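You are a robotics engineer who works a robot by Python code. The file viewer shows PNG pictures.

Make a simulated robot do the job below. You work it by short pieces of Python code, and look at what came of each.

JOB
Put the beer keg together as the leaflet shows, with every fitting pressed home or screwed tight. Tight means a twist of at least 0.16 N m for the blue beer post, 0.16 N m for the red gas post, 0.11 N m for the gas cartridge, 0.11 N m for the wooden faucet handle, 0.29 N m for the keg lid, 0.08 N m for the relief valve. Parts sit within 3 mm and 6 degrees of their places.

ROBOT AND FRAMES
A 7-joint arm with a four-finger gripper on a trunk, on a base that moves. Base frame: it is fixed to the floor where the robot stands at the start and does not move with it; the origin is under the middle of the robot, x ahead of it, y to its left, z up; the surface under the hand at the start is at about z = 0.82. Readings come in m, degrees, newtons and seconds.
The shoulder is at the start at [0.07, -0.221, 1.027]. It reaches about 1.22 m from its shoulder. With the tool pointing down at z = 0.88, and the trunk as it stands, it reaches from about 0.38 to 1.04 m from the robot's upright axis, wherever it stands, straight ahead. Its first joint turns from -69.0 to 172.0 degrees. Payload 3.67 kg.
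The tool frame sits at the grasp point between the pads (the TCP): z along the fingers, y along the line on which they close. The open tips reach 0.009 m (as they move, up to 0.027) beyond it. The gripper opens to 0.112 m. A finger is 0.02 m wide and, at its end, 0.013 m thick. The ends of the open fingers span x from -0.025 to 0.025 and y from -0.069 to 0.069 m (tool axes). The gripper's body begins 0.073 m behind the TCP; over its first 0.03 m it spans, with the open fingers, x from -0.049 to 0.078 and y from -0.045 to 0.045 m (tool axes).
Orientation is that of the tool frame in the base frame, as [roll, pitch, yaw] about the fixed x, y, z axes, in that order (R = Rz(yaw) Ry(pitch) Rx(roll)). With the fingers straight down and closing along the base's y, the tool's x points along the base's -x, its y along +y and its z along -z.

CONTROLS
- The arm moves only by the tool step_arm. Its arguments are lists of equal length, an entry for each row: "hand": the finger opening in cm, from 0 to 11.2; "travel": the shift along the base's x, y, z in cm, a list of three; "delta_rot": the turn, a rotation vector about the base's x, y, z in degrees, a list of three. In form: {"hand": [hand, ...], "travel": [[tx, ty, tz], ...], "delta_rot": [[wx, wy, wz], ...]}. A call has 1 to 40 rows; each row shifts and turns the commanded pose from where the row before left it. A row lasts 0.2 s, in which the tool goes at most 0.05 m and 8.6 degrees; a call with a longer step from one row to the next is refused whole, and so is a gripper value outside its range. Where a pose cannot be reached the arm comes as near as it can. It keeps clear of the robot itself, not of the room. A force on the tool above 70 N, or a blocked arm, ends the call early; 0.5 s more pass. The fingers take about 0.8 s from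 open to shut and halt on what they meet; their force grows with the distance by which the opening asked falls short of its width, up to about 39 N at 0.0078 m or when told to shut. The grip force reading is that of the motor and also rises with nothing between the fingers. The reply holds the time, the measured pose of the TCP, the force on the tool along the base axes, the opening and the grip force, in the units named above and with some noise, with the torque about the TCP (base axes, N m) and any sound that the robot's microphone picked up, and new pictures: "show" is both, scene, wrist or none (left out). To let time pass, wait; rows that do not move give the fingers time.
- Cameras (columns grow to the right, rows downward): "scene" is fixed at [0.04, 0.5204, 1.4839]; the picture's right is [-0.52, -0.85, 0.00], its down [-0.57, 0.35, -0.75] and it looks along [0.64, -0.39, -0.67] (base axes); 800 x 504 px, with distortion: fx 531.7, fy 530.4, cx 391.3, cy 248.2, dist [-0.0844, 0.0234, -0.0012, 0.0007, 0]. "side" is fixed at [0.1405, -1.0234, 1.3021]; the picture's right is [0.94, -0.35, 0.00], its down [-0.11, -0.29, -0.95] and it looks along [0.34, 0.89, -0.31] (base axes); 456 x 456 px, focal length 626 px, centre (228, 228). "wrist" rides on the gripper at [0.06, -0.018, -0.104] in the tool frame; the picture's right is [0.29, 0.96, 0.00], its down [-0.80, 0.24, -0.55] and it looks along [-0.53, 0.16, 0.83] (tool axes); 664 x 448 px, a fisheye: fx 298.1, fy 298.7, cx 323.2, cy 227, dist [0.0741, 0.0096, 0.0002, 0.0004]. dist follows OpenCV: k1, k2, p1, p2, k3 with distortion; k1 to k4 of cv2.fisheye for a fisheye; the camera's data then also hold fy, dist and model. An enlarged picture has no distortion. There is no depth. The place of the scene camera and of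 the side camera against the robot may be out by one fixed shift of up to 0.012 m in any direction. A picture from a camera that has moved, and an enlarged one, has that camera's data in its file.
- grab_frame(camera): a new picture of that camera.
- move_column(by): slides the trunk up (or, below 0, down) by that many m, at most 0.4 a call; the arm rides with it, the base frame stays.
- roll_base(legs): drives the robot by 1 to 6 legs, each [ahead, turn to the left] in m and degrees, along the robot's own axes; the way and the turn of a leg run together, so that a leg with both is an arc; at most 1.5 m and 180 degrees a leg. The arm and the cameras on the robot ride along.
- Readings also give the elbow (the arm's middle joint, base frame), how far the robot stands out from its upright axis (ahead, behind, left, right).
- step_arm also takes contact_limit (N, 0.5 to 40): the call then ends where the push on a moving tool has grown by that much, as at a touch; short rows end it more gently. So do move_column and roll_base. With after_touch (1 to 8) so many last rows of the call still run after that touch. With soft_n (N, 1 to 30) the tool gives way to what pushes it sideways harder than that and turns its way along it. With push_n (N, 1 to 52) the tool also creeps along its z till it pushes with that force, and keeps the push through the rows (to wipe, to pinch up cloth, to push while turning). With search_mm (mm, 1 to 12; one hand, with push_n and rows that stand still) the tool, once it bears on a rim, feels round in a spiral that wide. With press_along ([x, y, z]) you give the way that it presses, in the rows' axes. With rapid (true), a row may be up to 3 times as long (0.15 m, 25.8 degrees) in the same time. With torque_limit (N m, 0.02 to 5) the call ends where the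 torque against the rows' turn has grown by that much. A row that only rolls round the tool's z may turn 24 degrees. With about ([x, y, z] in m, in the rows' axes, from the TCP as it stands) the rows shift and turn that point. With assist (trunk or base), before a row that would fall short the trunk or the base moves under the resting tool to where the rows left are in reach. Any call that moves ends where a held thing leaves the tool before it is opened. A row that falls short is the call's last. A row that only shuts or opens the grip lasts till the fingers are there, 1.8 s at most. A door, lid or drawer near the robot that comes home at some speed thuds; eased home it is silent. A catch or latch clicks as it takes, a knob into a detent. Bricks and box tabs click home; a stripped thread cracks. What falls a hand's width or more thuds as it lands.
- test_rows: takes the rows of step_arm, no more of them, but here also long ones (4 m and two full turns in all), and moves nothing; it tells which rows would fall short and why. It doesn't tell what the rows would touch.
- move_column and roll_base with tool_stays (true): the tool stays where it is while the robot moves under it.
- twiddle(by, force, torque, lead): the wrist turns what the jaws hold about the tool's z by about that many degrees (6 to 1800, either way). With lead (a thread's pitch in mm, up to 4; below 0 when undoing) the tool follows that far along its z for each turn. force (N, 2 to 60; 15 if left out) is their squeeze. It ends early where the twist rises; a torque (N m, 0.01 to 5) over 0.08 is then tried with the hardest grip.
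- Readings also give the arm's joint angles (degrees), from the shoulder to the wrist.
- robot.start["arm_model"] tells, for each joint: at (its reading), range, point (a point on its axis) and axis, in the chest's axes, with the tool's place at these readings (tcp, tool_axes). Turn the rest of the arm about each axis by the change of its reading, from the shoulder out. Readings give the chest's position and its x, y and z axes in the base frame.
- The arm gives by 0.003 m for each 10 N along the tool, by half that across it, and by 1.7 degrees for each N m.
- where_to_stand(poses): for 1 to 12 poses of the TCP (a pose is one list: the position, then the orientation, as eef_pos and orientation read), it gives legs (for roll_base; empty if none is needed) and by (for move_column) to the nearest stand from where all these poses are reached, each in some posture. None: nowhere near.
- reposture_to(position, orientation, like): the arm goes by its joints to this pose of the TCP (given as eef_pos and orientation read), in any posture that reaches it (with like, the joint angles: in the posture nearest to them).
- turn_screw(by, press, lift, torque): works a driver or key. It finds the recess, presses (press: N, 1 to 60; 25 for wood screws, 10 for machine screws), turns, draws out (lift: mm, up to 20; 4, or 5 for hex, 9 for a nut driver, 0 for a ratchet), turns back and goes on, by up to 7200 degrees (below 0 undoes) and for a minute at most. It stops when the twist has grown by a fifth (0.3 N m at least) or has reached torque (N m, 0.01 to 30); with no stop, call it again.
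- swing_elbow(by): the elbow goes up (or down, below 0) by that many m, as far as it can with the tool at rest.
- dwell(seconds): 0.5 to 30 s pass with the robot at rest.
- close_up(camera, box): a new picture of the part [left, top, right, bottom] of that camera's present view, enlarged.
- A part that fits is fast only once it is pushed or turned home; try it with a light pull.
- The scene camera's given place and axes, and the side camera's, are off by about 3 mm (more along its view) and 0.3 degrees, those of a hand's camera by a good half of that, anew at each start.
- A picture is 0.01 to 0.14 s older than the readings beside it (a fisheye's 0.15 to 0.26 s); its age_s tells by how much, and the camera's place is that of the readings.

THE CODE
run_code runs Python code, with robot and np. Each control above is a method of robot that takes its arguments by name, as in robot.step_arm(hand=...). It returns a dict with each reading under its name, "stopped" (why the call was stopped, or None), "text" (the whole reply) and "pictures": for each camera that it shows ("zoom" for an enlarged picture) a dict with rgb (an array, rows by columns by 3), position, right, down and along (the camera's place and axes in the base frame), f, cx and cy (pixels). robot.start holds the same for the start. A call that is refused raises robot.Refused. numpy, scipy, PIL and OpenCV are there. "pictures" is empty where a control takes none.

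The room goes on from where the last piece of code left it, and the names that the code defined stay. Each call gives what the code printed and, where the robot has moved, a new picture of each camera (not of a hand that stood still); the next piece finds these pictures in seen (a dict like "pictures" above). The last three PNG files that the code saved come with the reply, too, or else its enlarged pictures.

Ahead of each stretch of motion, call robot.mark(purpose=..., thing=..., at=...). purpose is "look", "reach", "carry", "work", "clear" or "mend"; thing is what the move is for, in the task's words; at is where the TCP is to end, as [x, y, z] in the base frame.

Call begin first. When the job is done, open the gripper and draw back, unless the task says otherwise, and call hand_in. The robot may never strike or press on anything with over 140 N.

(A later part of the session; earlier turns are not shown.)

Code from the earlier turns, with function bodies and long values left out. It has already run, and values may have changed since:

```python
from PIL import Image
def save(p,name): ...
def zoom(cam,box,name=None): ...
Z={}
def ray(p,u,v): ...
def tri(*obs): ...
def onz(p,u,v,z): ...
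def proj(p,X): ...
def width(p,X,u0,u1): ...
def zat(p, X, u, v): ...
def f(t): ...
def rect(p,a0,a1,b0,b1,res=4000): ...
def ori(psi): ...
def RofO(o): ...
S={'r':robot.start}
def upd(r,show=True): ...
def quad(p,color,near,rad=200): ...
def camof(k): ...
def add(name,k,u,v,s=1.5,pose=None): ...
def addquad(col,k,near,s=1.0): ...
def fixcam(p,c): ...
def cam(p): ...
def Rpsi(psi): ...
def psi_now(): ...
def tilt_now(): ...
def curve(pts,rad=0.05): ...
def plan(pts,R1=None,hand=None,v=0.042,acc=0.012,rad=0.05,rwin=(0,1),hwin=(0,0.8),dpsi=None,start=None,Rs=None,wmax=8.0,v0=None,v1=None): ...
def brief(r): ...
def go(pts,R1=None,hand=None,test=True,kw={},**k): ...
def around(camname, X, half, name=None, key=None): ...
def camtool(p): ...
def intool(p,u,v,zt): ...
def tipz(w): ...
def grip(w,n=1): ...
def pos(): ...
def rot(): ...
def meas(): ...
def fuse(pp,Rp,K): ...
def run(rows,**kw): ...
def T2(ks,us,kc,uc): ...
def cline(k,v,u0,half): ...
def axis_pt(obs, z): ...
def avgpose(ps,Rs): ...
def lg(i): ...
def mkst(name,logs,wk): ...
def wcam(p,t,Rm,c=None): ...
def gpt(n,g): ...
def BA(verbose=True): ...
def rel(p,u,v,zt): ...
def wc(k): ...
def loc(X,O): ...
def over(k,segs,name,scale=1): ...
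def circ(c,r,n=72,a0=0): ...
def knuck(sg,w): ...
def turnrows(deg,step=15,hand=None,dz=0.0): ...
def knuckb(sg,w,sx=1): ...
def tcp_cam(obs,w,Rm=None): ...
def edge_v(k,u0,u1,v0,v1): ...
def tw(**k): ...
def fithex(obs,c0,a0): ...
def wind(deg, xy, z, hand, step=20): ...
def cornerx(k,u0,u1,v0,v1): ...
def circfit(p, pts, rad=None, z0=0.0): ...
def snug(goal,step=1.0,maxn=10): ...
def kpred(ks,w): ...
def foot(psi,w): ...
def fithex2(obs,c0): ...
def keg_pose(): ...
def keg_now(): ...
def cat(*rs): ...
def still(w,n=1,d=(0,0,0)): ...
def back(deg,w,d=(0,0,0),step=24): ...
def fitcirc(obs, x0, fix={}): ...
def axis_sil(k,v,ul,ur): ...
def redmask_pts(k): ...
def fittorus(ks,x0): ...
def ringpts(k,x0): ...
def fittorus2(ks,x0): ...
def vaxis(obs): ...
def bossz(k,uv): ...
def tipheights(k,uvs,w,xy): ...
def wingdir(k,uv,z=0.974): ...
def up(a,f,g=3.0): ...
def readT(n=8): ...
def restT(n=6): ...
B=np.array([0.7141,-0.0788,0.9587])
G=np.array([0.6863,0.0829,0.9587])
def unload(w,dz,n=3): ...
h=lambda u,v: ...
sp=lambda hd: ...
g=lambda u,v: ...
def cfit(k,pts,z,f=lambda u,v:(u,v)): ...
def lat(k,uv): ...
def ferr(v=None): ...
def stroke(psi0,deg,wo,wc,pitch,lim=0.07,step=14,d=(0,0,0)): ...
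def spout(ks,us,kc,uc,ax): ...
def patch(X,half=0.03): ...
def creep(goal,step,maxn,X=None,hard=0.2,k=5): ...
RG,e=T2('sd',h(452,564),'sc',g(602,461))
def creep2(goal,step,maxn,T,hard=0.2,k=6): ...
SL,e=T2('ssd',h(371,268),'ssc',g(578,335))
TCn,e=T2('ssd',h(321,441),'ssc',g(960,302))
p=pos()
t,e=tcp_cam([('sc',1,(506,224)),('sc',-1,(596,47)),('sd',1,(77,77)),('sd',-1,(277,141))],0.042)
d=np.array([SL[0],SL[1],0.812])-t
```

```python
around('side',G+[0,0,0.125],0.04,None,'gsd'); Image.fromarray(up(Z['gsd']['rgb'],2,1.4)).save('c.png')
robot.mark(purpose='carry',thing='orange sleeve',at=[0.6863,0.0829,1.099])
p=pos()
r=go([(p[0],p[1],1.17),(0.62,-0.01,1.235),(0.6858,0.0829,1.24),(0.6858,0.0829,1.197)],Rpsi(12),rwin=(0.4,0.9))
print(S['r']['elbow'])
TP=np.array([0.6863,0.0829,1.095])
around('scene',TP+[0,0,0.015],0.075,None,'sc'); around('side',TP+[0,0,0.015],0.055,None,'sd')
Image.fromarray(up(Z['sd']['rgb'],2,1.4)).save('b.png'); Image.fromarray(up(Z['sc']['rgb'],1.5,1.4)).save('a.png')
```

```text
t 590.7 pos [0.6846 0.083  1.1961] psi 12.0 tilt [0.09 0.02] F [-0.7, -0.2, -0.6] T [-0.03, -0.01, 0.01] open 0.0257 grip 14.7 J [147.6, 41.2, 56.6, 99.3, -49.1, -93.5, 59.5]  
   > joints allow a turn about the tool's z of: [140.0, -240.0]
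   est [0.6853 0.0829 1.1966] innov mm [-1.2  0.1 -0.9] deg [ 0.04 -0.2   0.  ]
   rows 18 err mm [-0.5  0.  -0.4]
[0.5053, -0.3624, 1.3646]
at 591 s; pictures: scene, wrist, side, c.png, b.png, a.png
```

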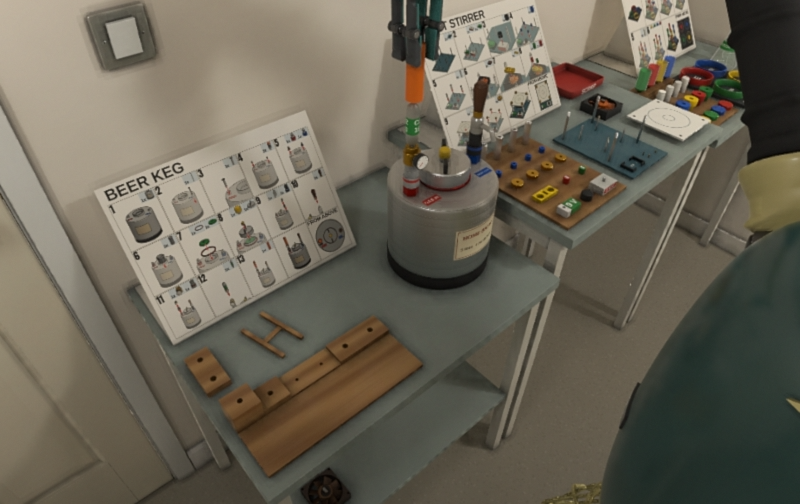

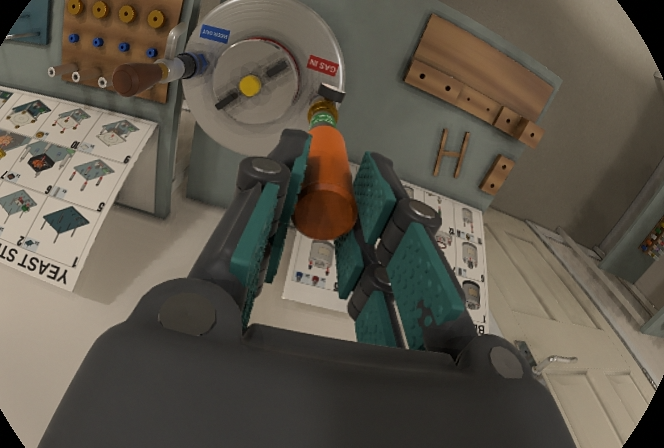

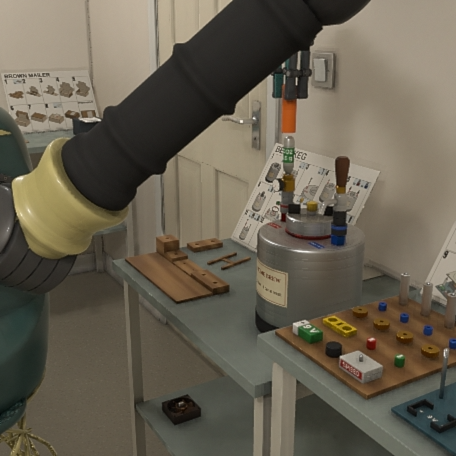

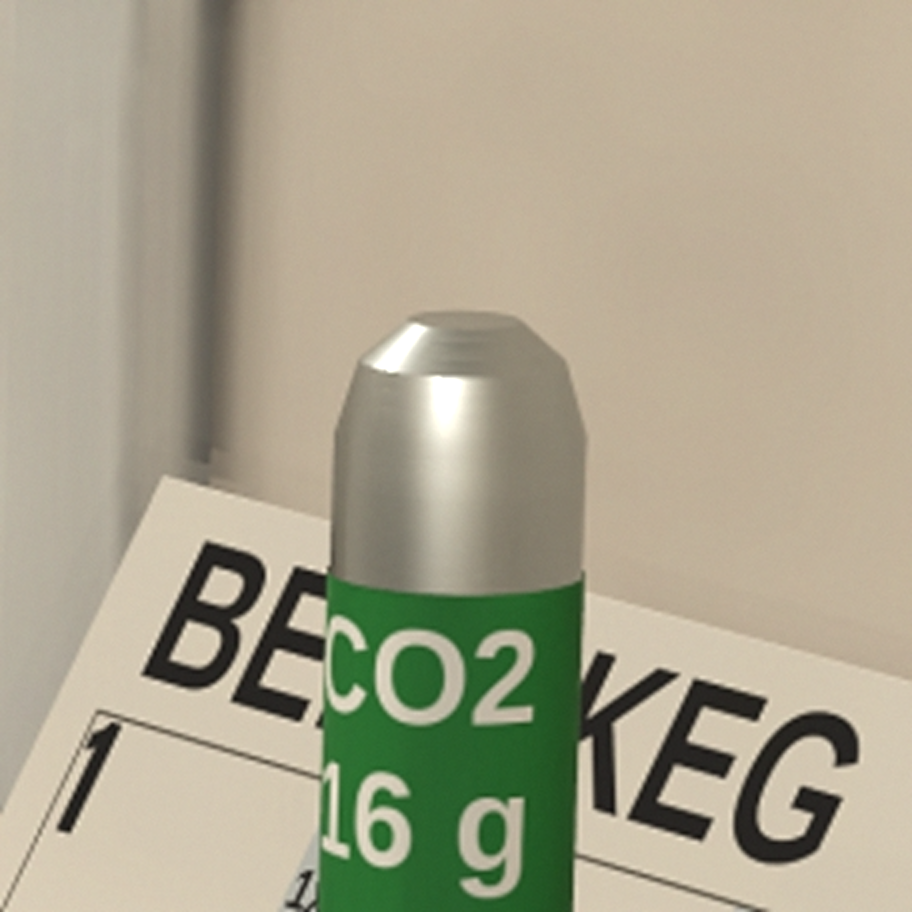

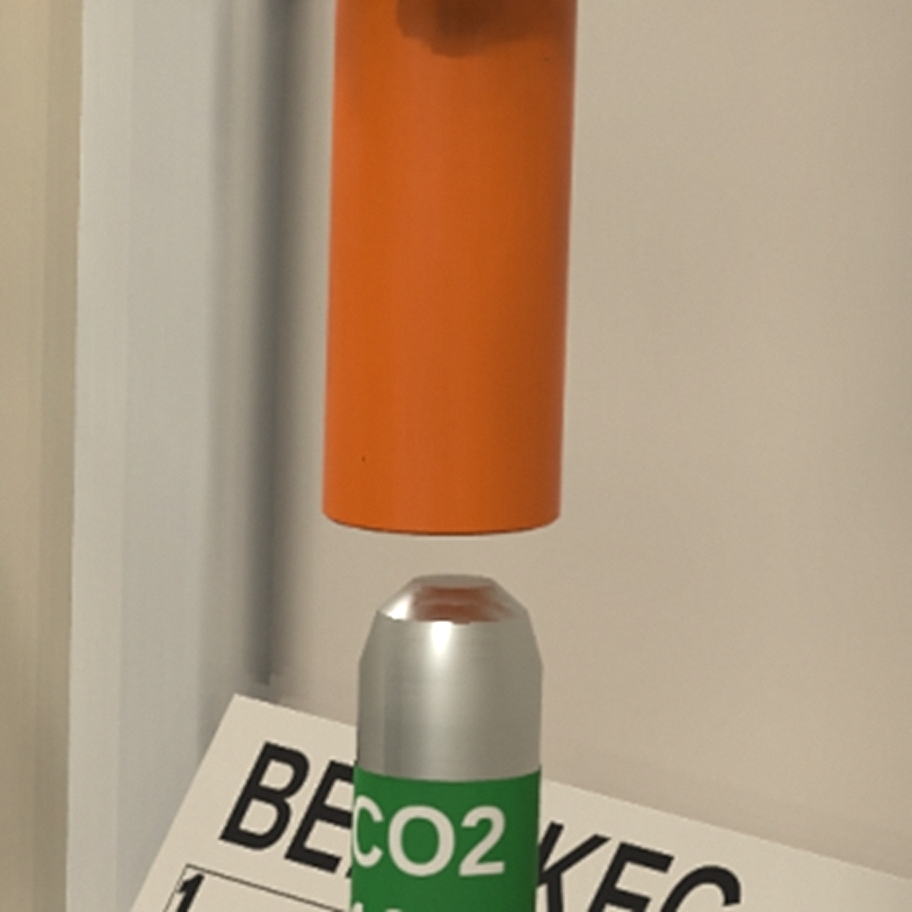

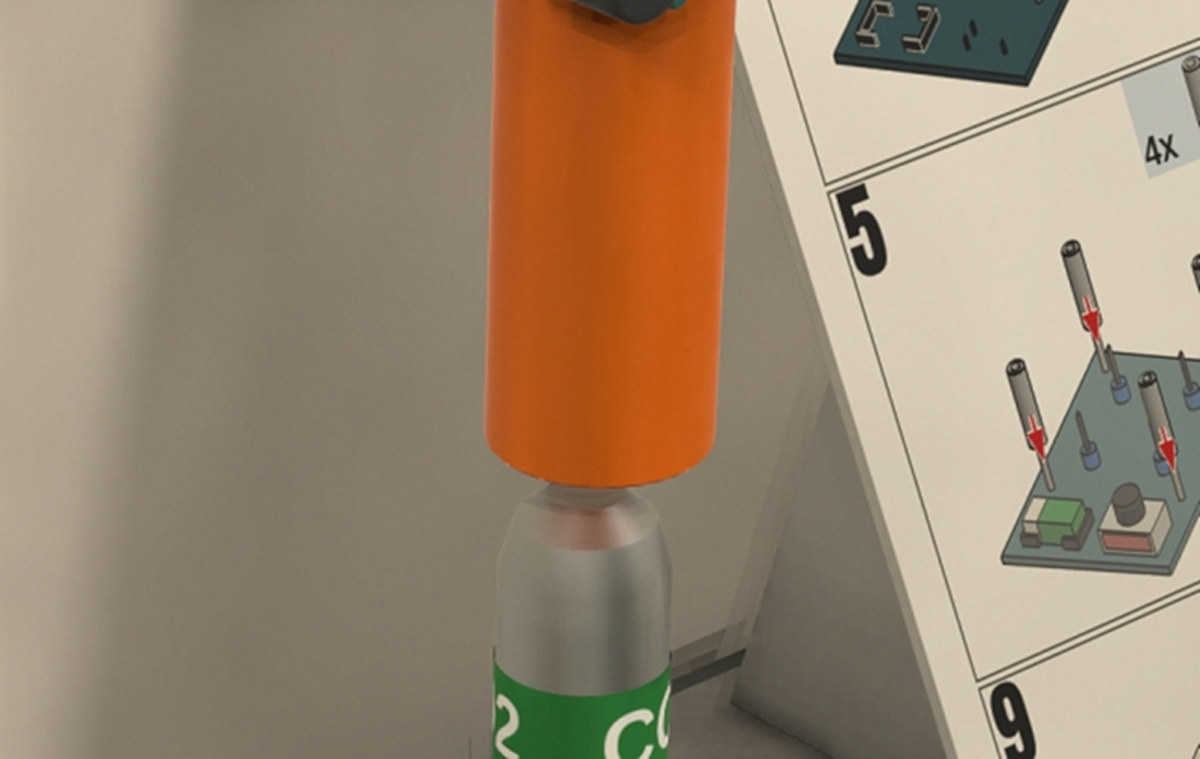

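```python
def vx(vs,ls,rs,vc,lc,rc,ks='sd',kc='sc'): return vaxis([(ks,h(0,vs)[1],h(ls,0)[0],h(rs,0)[0]),(kc,g(0,vc)[1],g(lc,0)[0],g(rc,0)[0])])
sb=vx(505,323.5,560.5,425,485,717); stp=vx(20,335,577,20,494.5,735.5); ct=vx(700,357.5,542,615,496.5,672)
print('sleeve low',sb,'high',stp,'cart',ct,(ct-sb)*1000)
print('z',zat(cam('sd'),sb,*h(442,517)),zat(cam('sd'),stp,*h(456,20)),zat(cam('sd'),ct,*h(453,581)))
# regulator from the earlier scene picture and a side picture now
around('side',RG+[0,0,0.0],0.04,None,'gsd'); Image.fromarray(up(Z['gsd']['rgb'],2,1.4)).save('c.png')
```

```text
sleeve low [0.6847 0.0831] high [0.6846 0.083 ] cart [0.6867 0.0834] [1.9715 0.2949]
z 1.103306411568087 1.1618026634328338 1.0954799821036965
at 591 s; pictures: c.png
```

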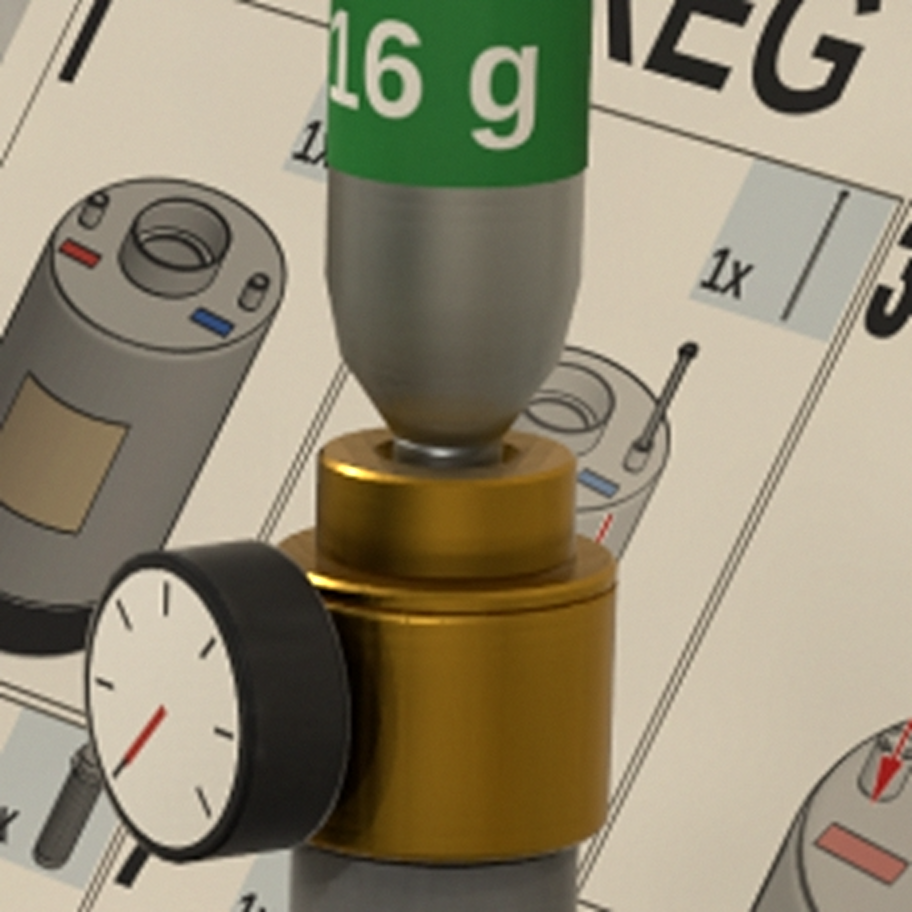

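```python
z0=pos()[2]
rows=cat(still(2.15,2,(0.0019,0.0002,-0.006)),still(2.15,18,(0,0,-0.090)))
r=run(rows,contact_limit=4.5); print('down',(z0-pos()[2])*1000)
around('side',RG+[0,0,0.0],0.04,None,'gsd'); Image.fromarray(up(Z['gsd']['rgb'],2,1.4)).save('c.png')
around('scene',G+[0,0,0.085],0.11,None,'gsc'); Image.fromarray(up(Z['gsc']['rgb'],1.5,1.4)).save('a.png')
```

```text
t 595.0 pos [0.688  0.0824 1.1024] psi 12.0 tilt [0.12 0.  ] F [-0.9, -0.8, 3.4] T [-0.11, 0.03, -0.02] open 0.0257 grip 14.3 J [144.1, 43.3, 53.5, 106.3, -53.7, -85.8, 61.9]  
   > joints allow a turn about the tool's z of: [170.0, -240.0]
   > heard: snap
   est [0.6874 0.083  1.101 ] innov mm [ 0.8 -0.7  1.8] deg [-0.07 -0.13 -0.  ]
down 95.54853911575312
at 595 s; pictures: scene, wrist, side, c.png, a.png
```

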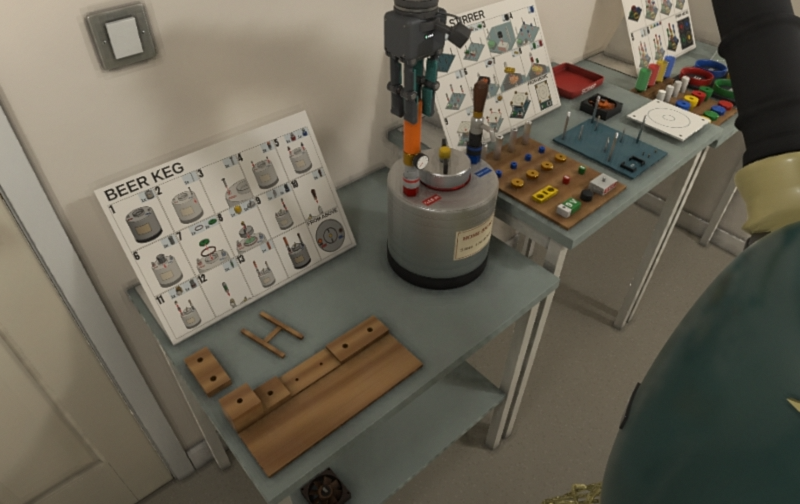

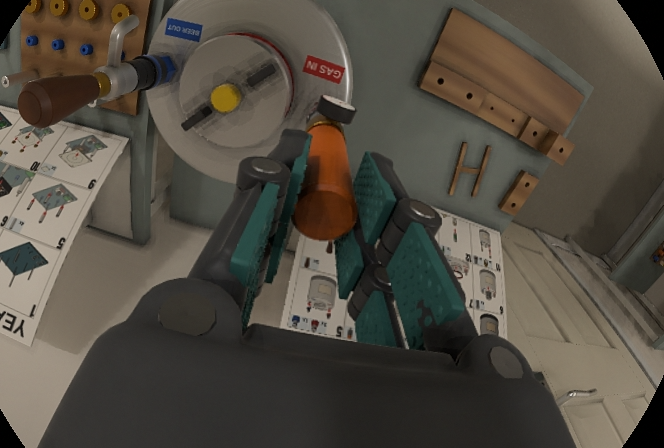

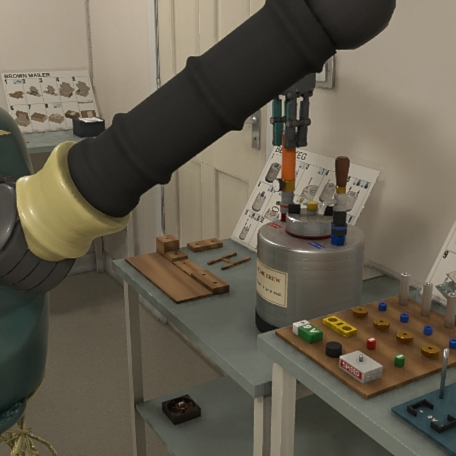

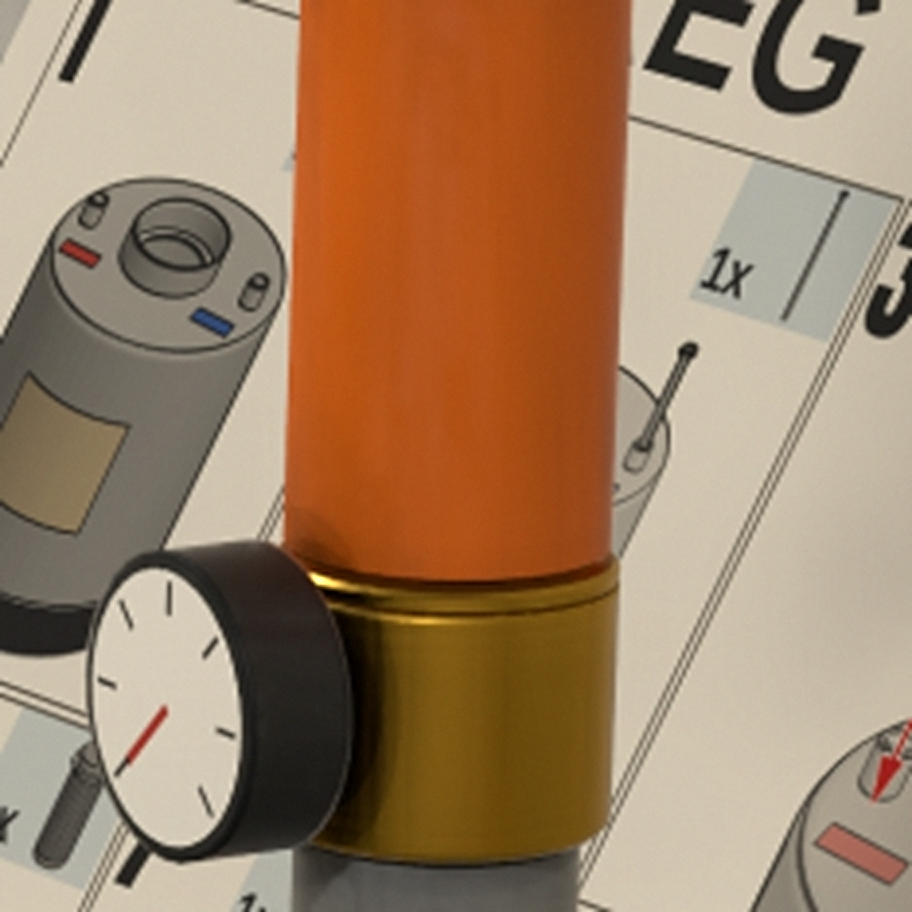

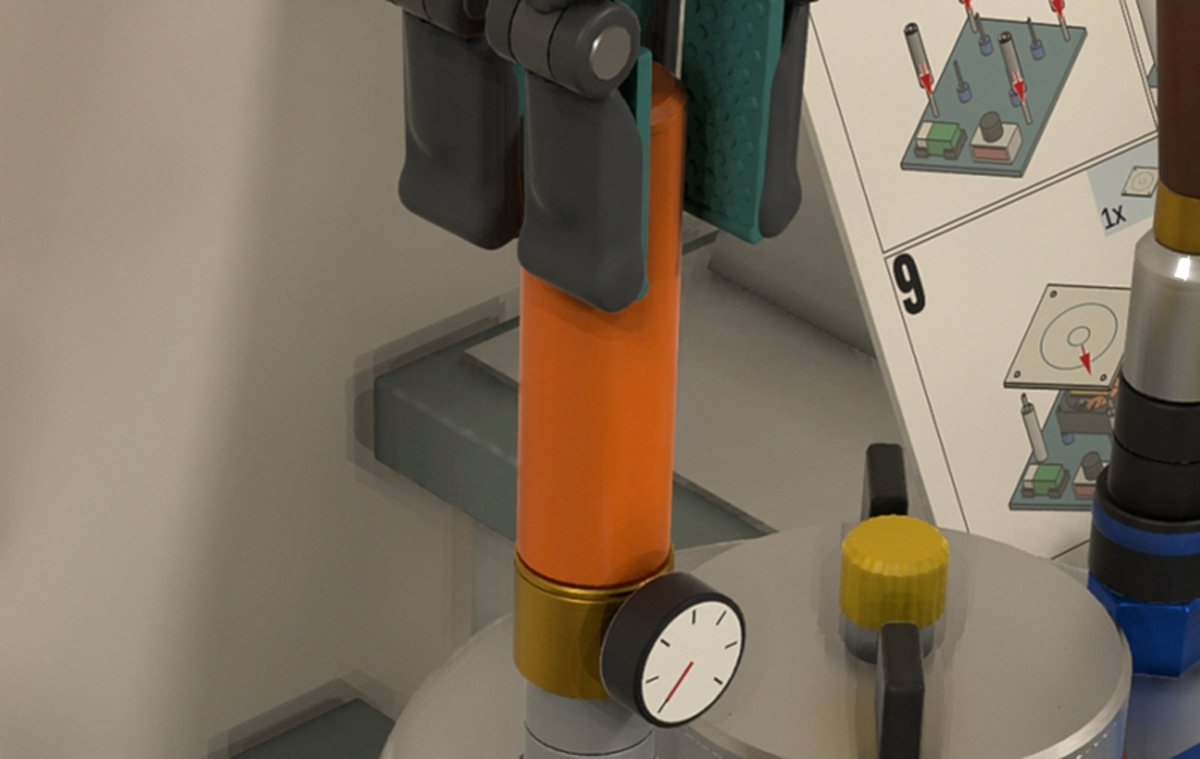

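```python
robot.mark(purpose='work',thing='orange sleeve',at=[0.6874,0.083,1.102])
p=pos(); r=upd(robot.step_arm(**cat(still(2.15,1,(0,-0.0002,0.0027)),still(2.15,3))),False); brief(r); S['p']=p+[0,-0.0002,0.0015]
around('side',RG+[0,0,0.0],0.04,None,'gsd'); Image.fromarray(up(Z['gsd']['rgb'],2,1.4)).save('c.png')
```

```text
t 595.9 pos [0.6883 0.0822 1.1024] psi 12.0 tilt [0.12 0.  ] F [-0.3, 0.9, -1.4] T [-0.04, 0.1, 0.02] open 0.0257 grip 14.2 J [144.2, 43.3, 53.5, 106.3, -53.6, -85.8, 61.9]  
   > mean force: [-0.58, 0.41, -1.19]
   > joints allow a turn about the tool's z of: [170.0, -240.0]
at 596 s; pictures: scene, wrist, side, c.png
```

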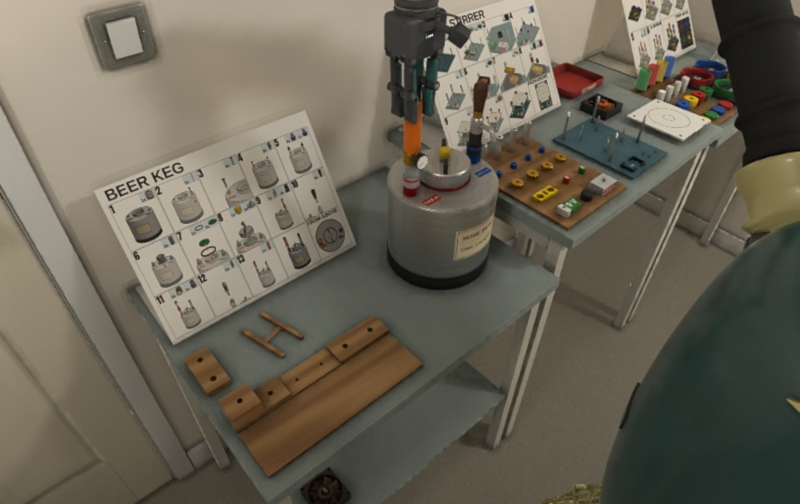

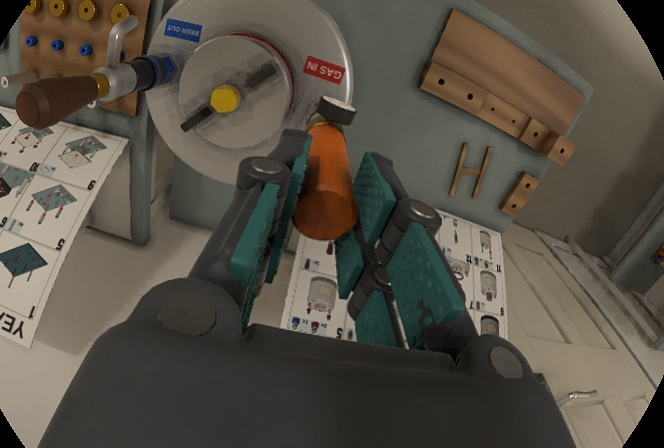

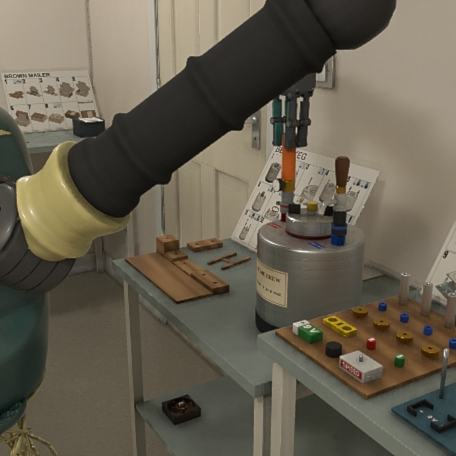

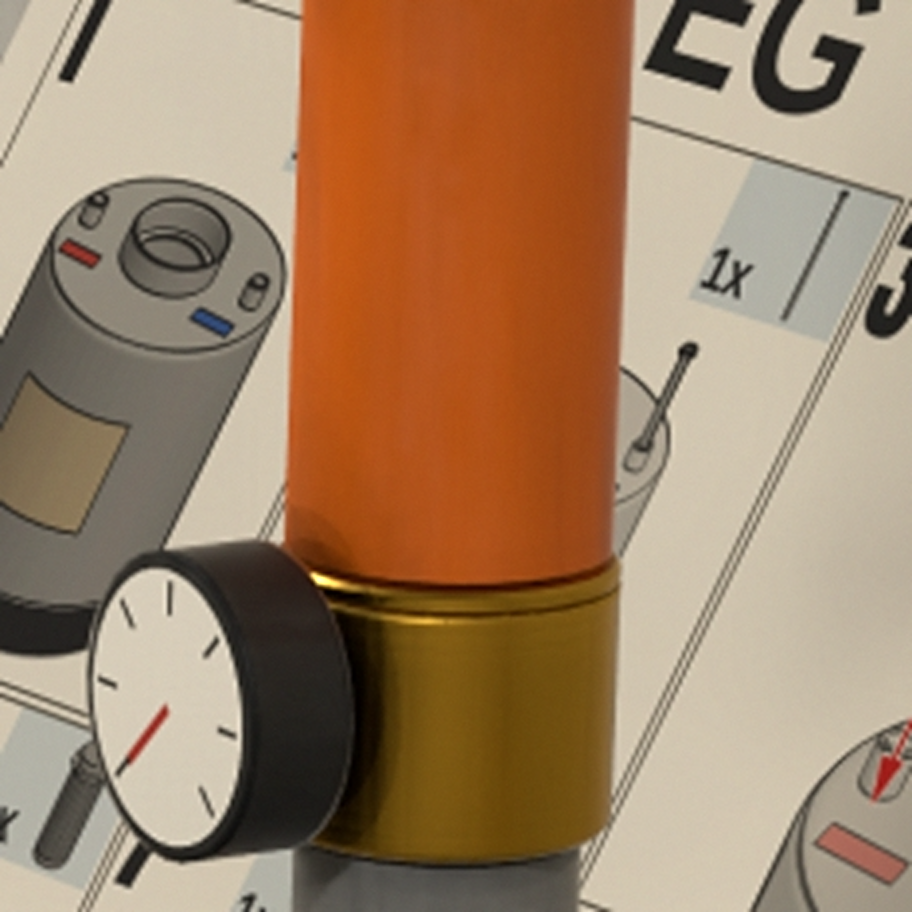

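```python
robot.mark(purpose='clear',thing='orange sleeve',at=[0.56,0.06,1.21])
r=run(still(4.2,1)); p=pos()
r=go([(p[0],p[1],1.20),(0.56,0.06,1.21)],None,8.0,hwin=(0.3,0.9))
print(S['r']['text'])
around('scene',np.array([0.70,0.0,1.0]),0.2,None,'sc'); around('side',np.array([0.70,0.0,1.0]),0.125,None,'sd')
Image.fromarray(up(Z['sd']['rgb'],2.2,1.4)).save('b.png'); Image.fromarray(up(Z['sc']['rgb'],1.6,1.4)).save('a.png')
```

```text
t 596.5 pos [0.6865 0.0837 1.1028] psi 12.0 tilt [0.11 0.01] F [-0.4, 0.5, -1.1] T [-0.01, 0.0, 0.01] open 0.0418 grip 0.2 J [144.2, 43.3, 53.5, 106.3, -53.5, -85.9, 61.9]  
   > mean force: [-0.05, 0.04, -0.95]
   > joints allow a turn about the tool's z of: [170.0, -240.0]
   est [0.6872 0.083  1.1026] innov mm [-0.9  0.9  0.3] deg [0.02 0.02 0.  ]
t 598.6 pos [0.5603 0.0594 1.2113] psi 12.0 tilt [ 0.2  -0.01] F [0.0, 0.6, -0.3] T [0.02, 0.02, -0.03] open 0.0806 grip 0.2 J [155.9, 44.6, 58.8, 112.6, -43.4, -93.5, 69.2]  
   > joints allow a turn about the tool's z of: [110.0, -260.0]
   est [0.5601 0.0597 1.2106] innov mm [ 0.3 -0.6  1.3] deg [-0.04 -0.2   0.1 ]
   rows 8 err mm [ 0.1 -0.3  0.6]
time: 598.6
eef_pos: [0.5603, 0.0594, 1.2113]
orientation: [-179.9, 0.3, -167.9]
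wrist_force: [0.0, 0.6, -0.3]
torque: [0.02, 0.02, -0.03]
opening: 0.0806
grip_force: 0.2
joint angles: [155.9, 44.6, 58.8, 112.6, -43.4, -93.5, 69.2]
elbow: [0.4647, -0.4097, 1.3753]
joints allow a turn about the tool's z of: [110.0, -260.0]
trunk travel left (down, up): [-0.474, 0.366]
robot x, y, heading: [-0.0001, -0.0022, 25.1]
stands out: [0.59, 0.28, 0.3, 0.657]
chest position: [0.0016, -0.0001, 1.0262]
chest axes: [[0.9076, 0.4199, -0.0003], [-0.4199, 0.9076, 0.0002], [0.0004, 0.0, 1.0]]
at 599 s; pictures: scene, wrist, side, b.png, a.png
```

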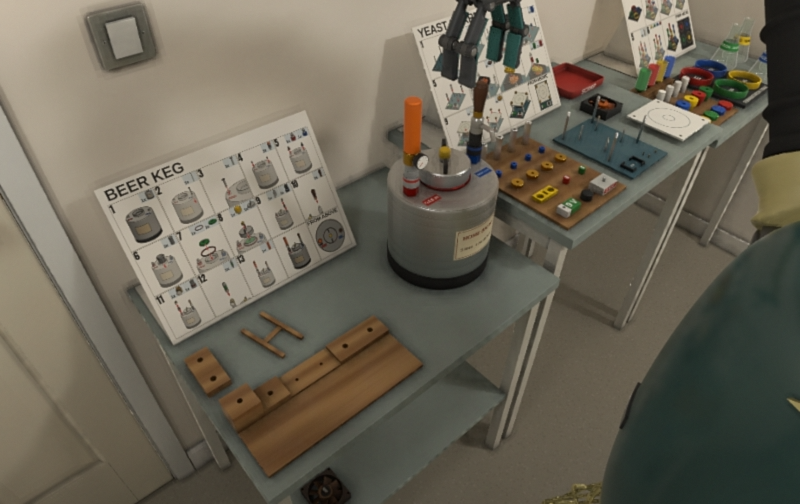

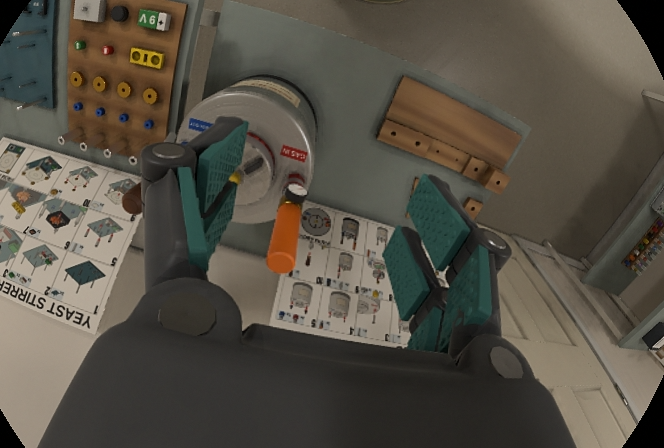

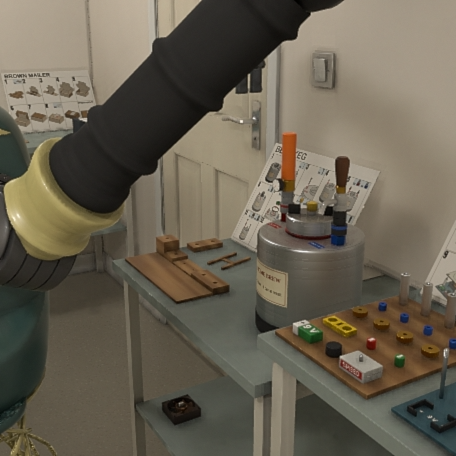

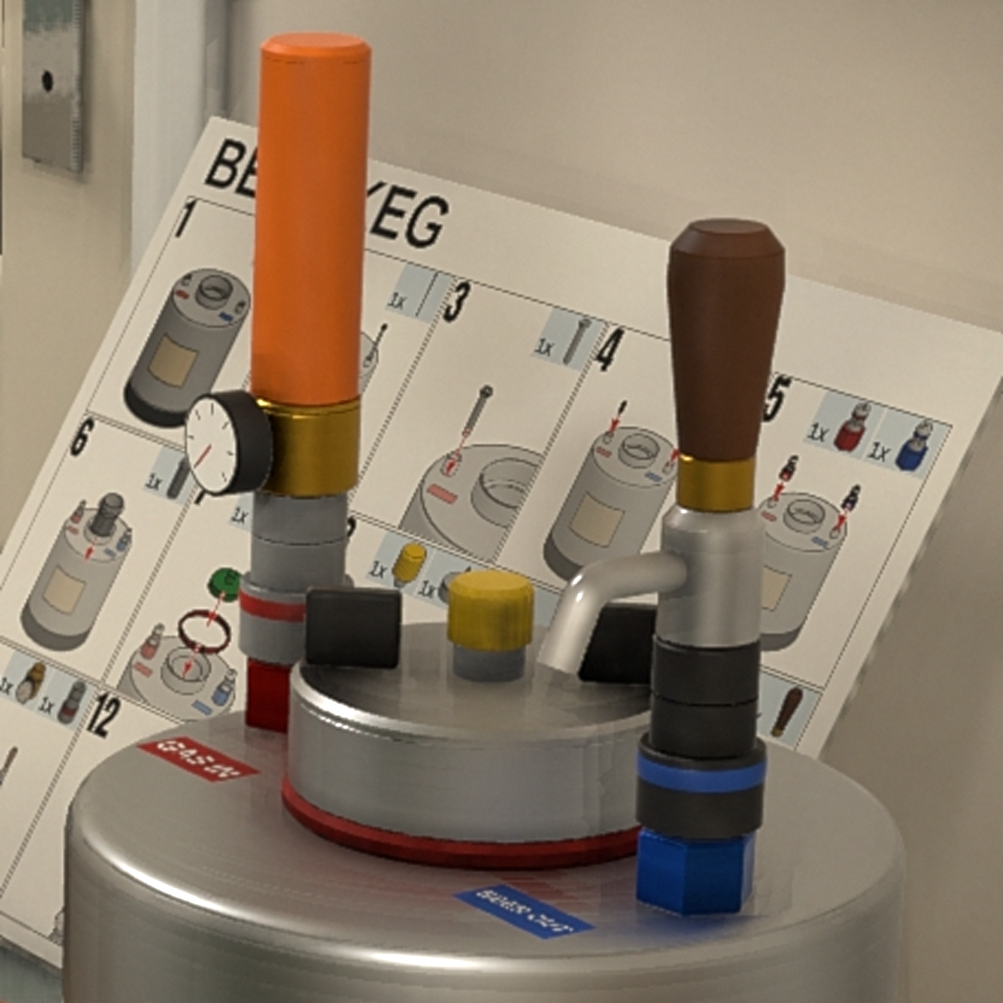

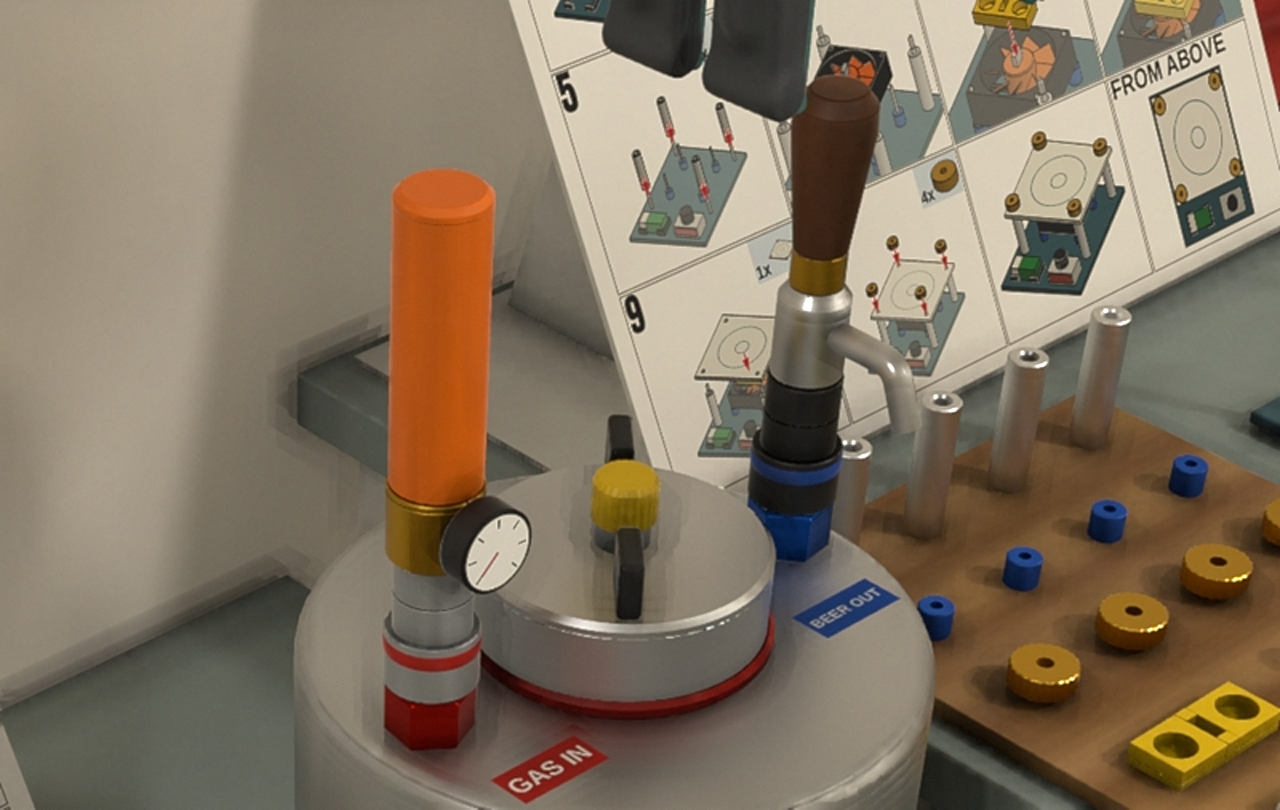

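```python
hs=lambda u,v:((u+0.5)/2.2-0.5,(v+0.5)/2.2-0.5); gs=lambda u,v:((u+0.5)/1.6-0.5,(v+0.5)/1.6-0.5)
a,e=T2('sd',hs(316,41),'sc',gs(443,189)); print('sleeve top',a,e,'off post mm',((a-G)[:2]*1000).round(1))
b,e=T2('sd',hs(728,226),'sc',gs(842,89)); print('handle top',b,e,'off post mm',((b-B)[:2]*1000).round(1))
Y,e=T2('sd',hs(211,446),'sc',gs(497,552)); d=Y[:2]-G[:2]; print('gauge heading',np.degrees(np.arctan2(d[1],d[0]))+180,e)
Y,e=T2('sd',hs(554,668),'sc',gs(906,424)); d=Y[:2]-[0.7135,-0.0785]; print('spout heading',np.degrees(np.arctan2(d[1],d[0]))+180,e)
try: keg_now()
except Exception as e_: print(e_)
s0=robot.start['pictures']['scene']['rgb']; s1=robot.grab_frame(camera='scene')['pictures']['scene']['rgb']
Image.fromarray(np.concatenate([up(s0,1.3,1.3),up(s1,1.3,1.3)],0)).save('a.png')
s0=robot.start['pictures']['side']['rgb']; s1=robot.grab_frame(camera='side')['pictures']['side']['rgb']
Image.fromarray(np.concatenate([up(s0,1.5,1.3),up(s1,1.5,1.3)],1)).save('b.png')
```

```text
sleeve top [0.6871 0.0835 1.1011] 0.07 off post mm [0.8 0.6]
handle top [ 0.7128 -0.0781  1.0823] 0.34 off post mm [-1.3  0.7]
gauge heading 6.745791544881001 0.1
spout heading 8.264186543244762 0.84
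r not seen
'r'
at 599 s; pictures: a.png, b.png
```

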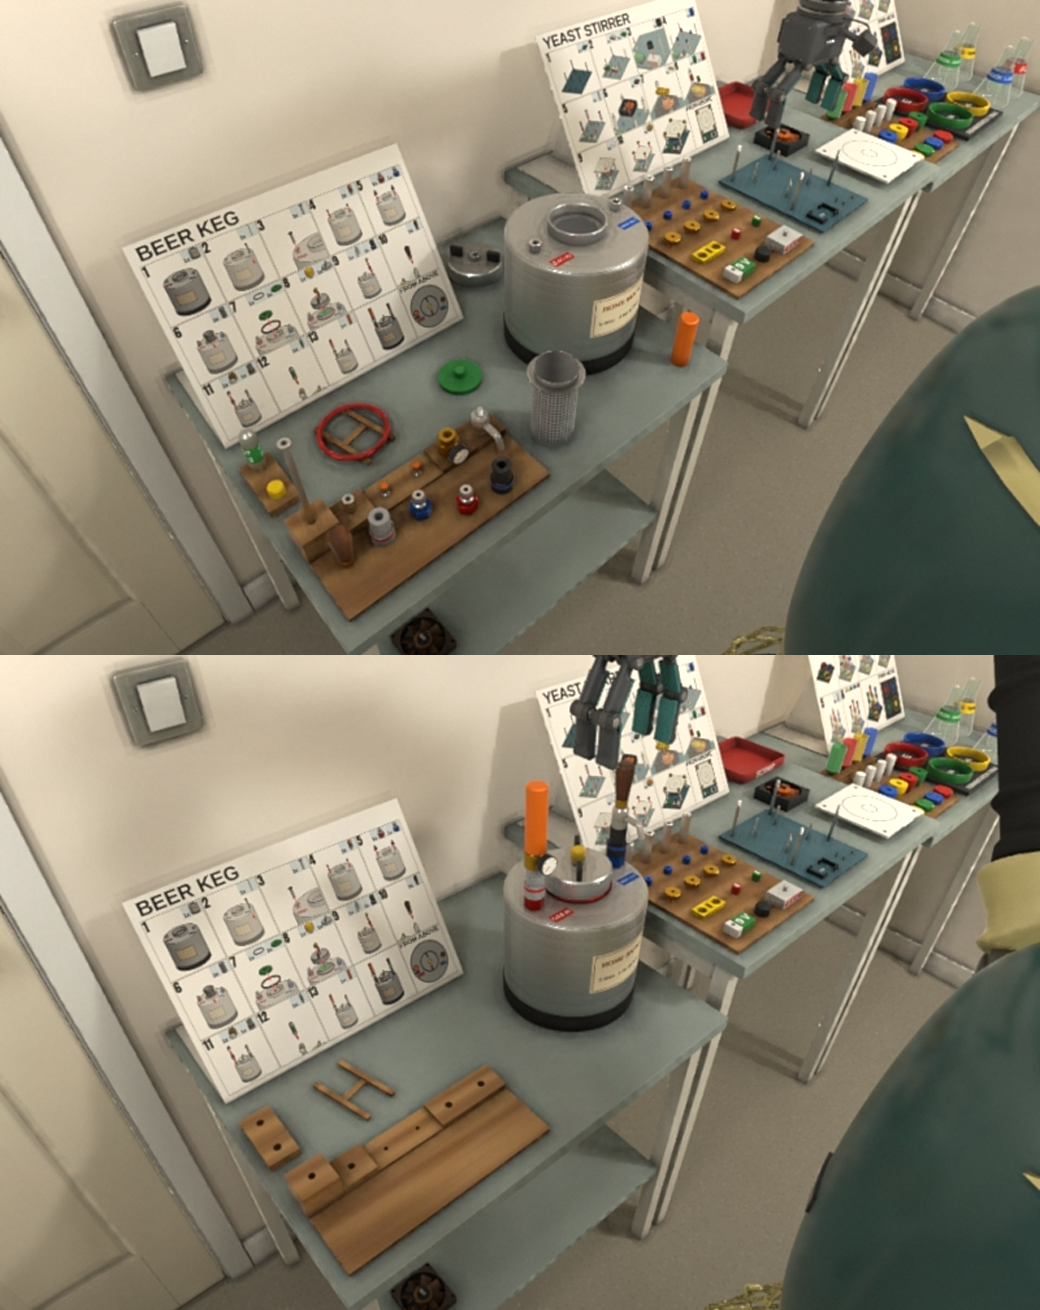

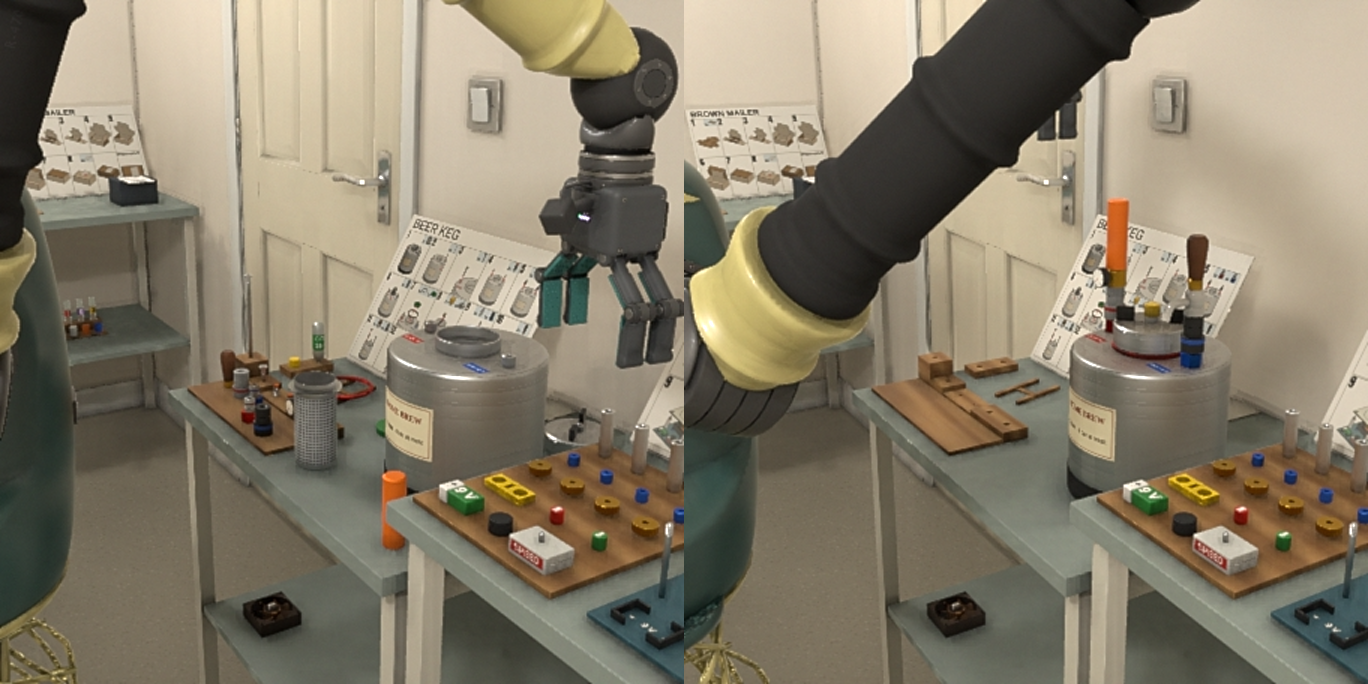

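Request:
hand_in()

```text
Handed in.
```

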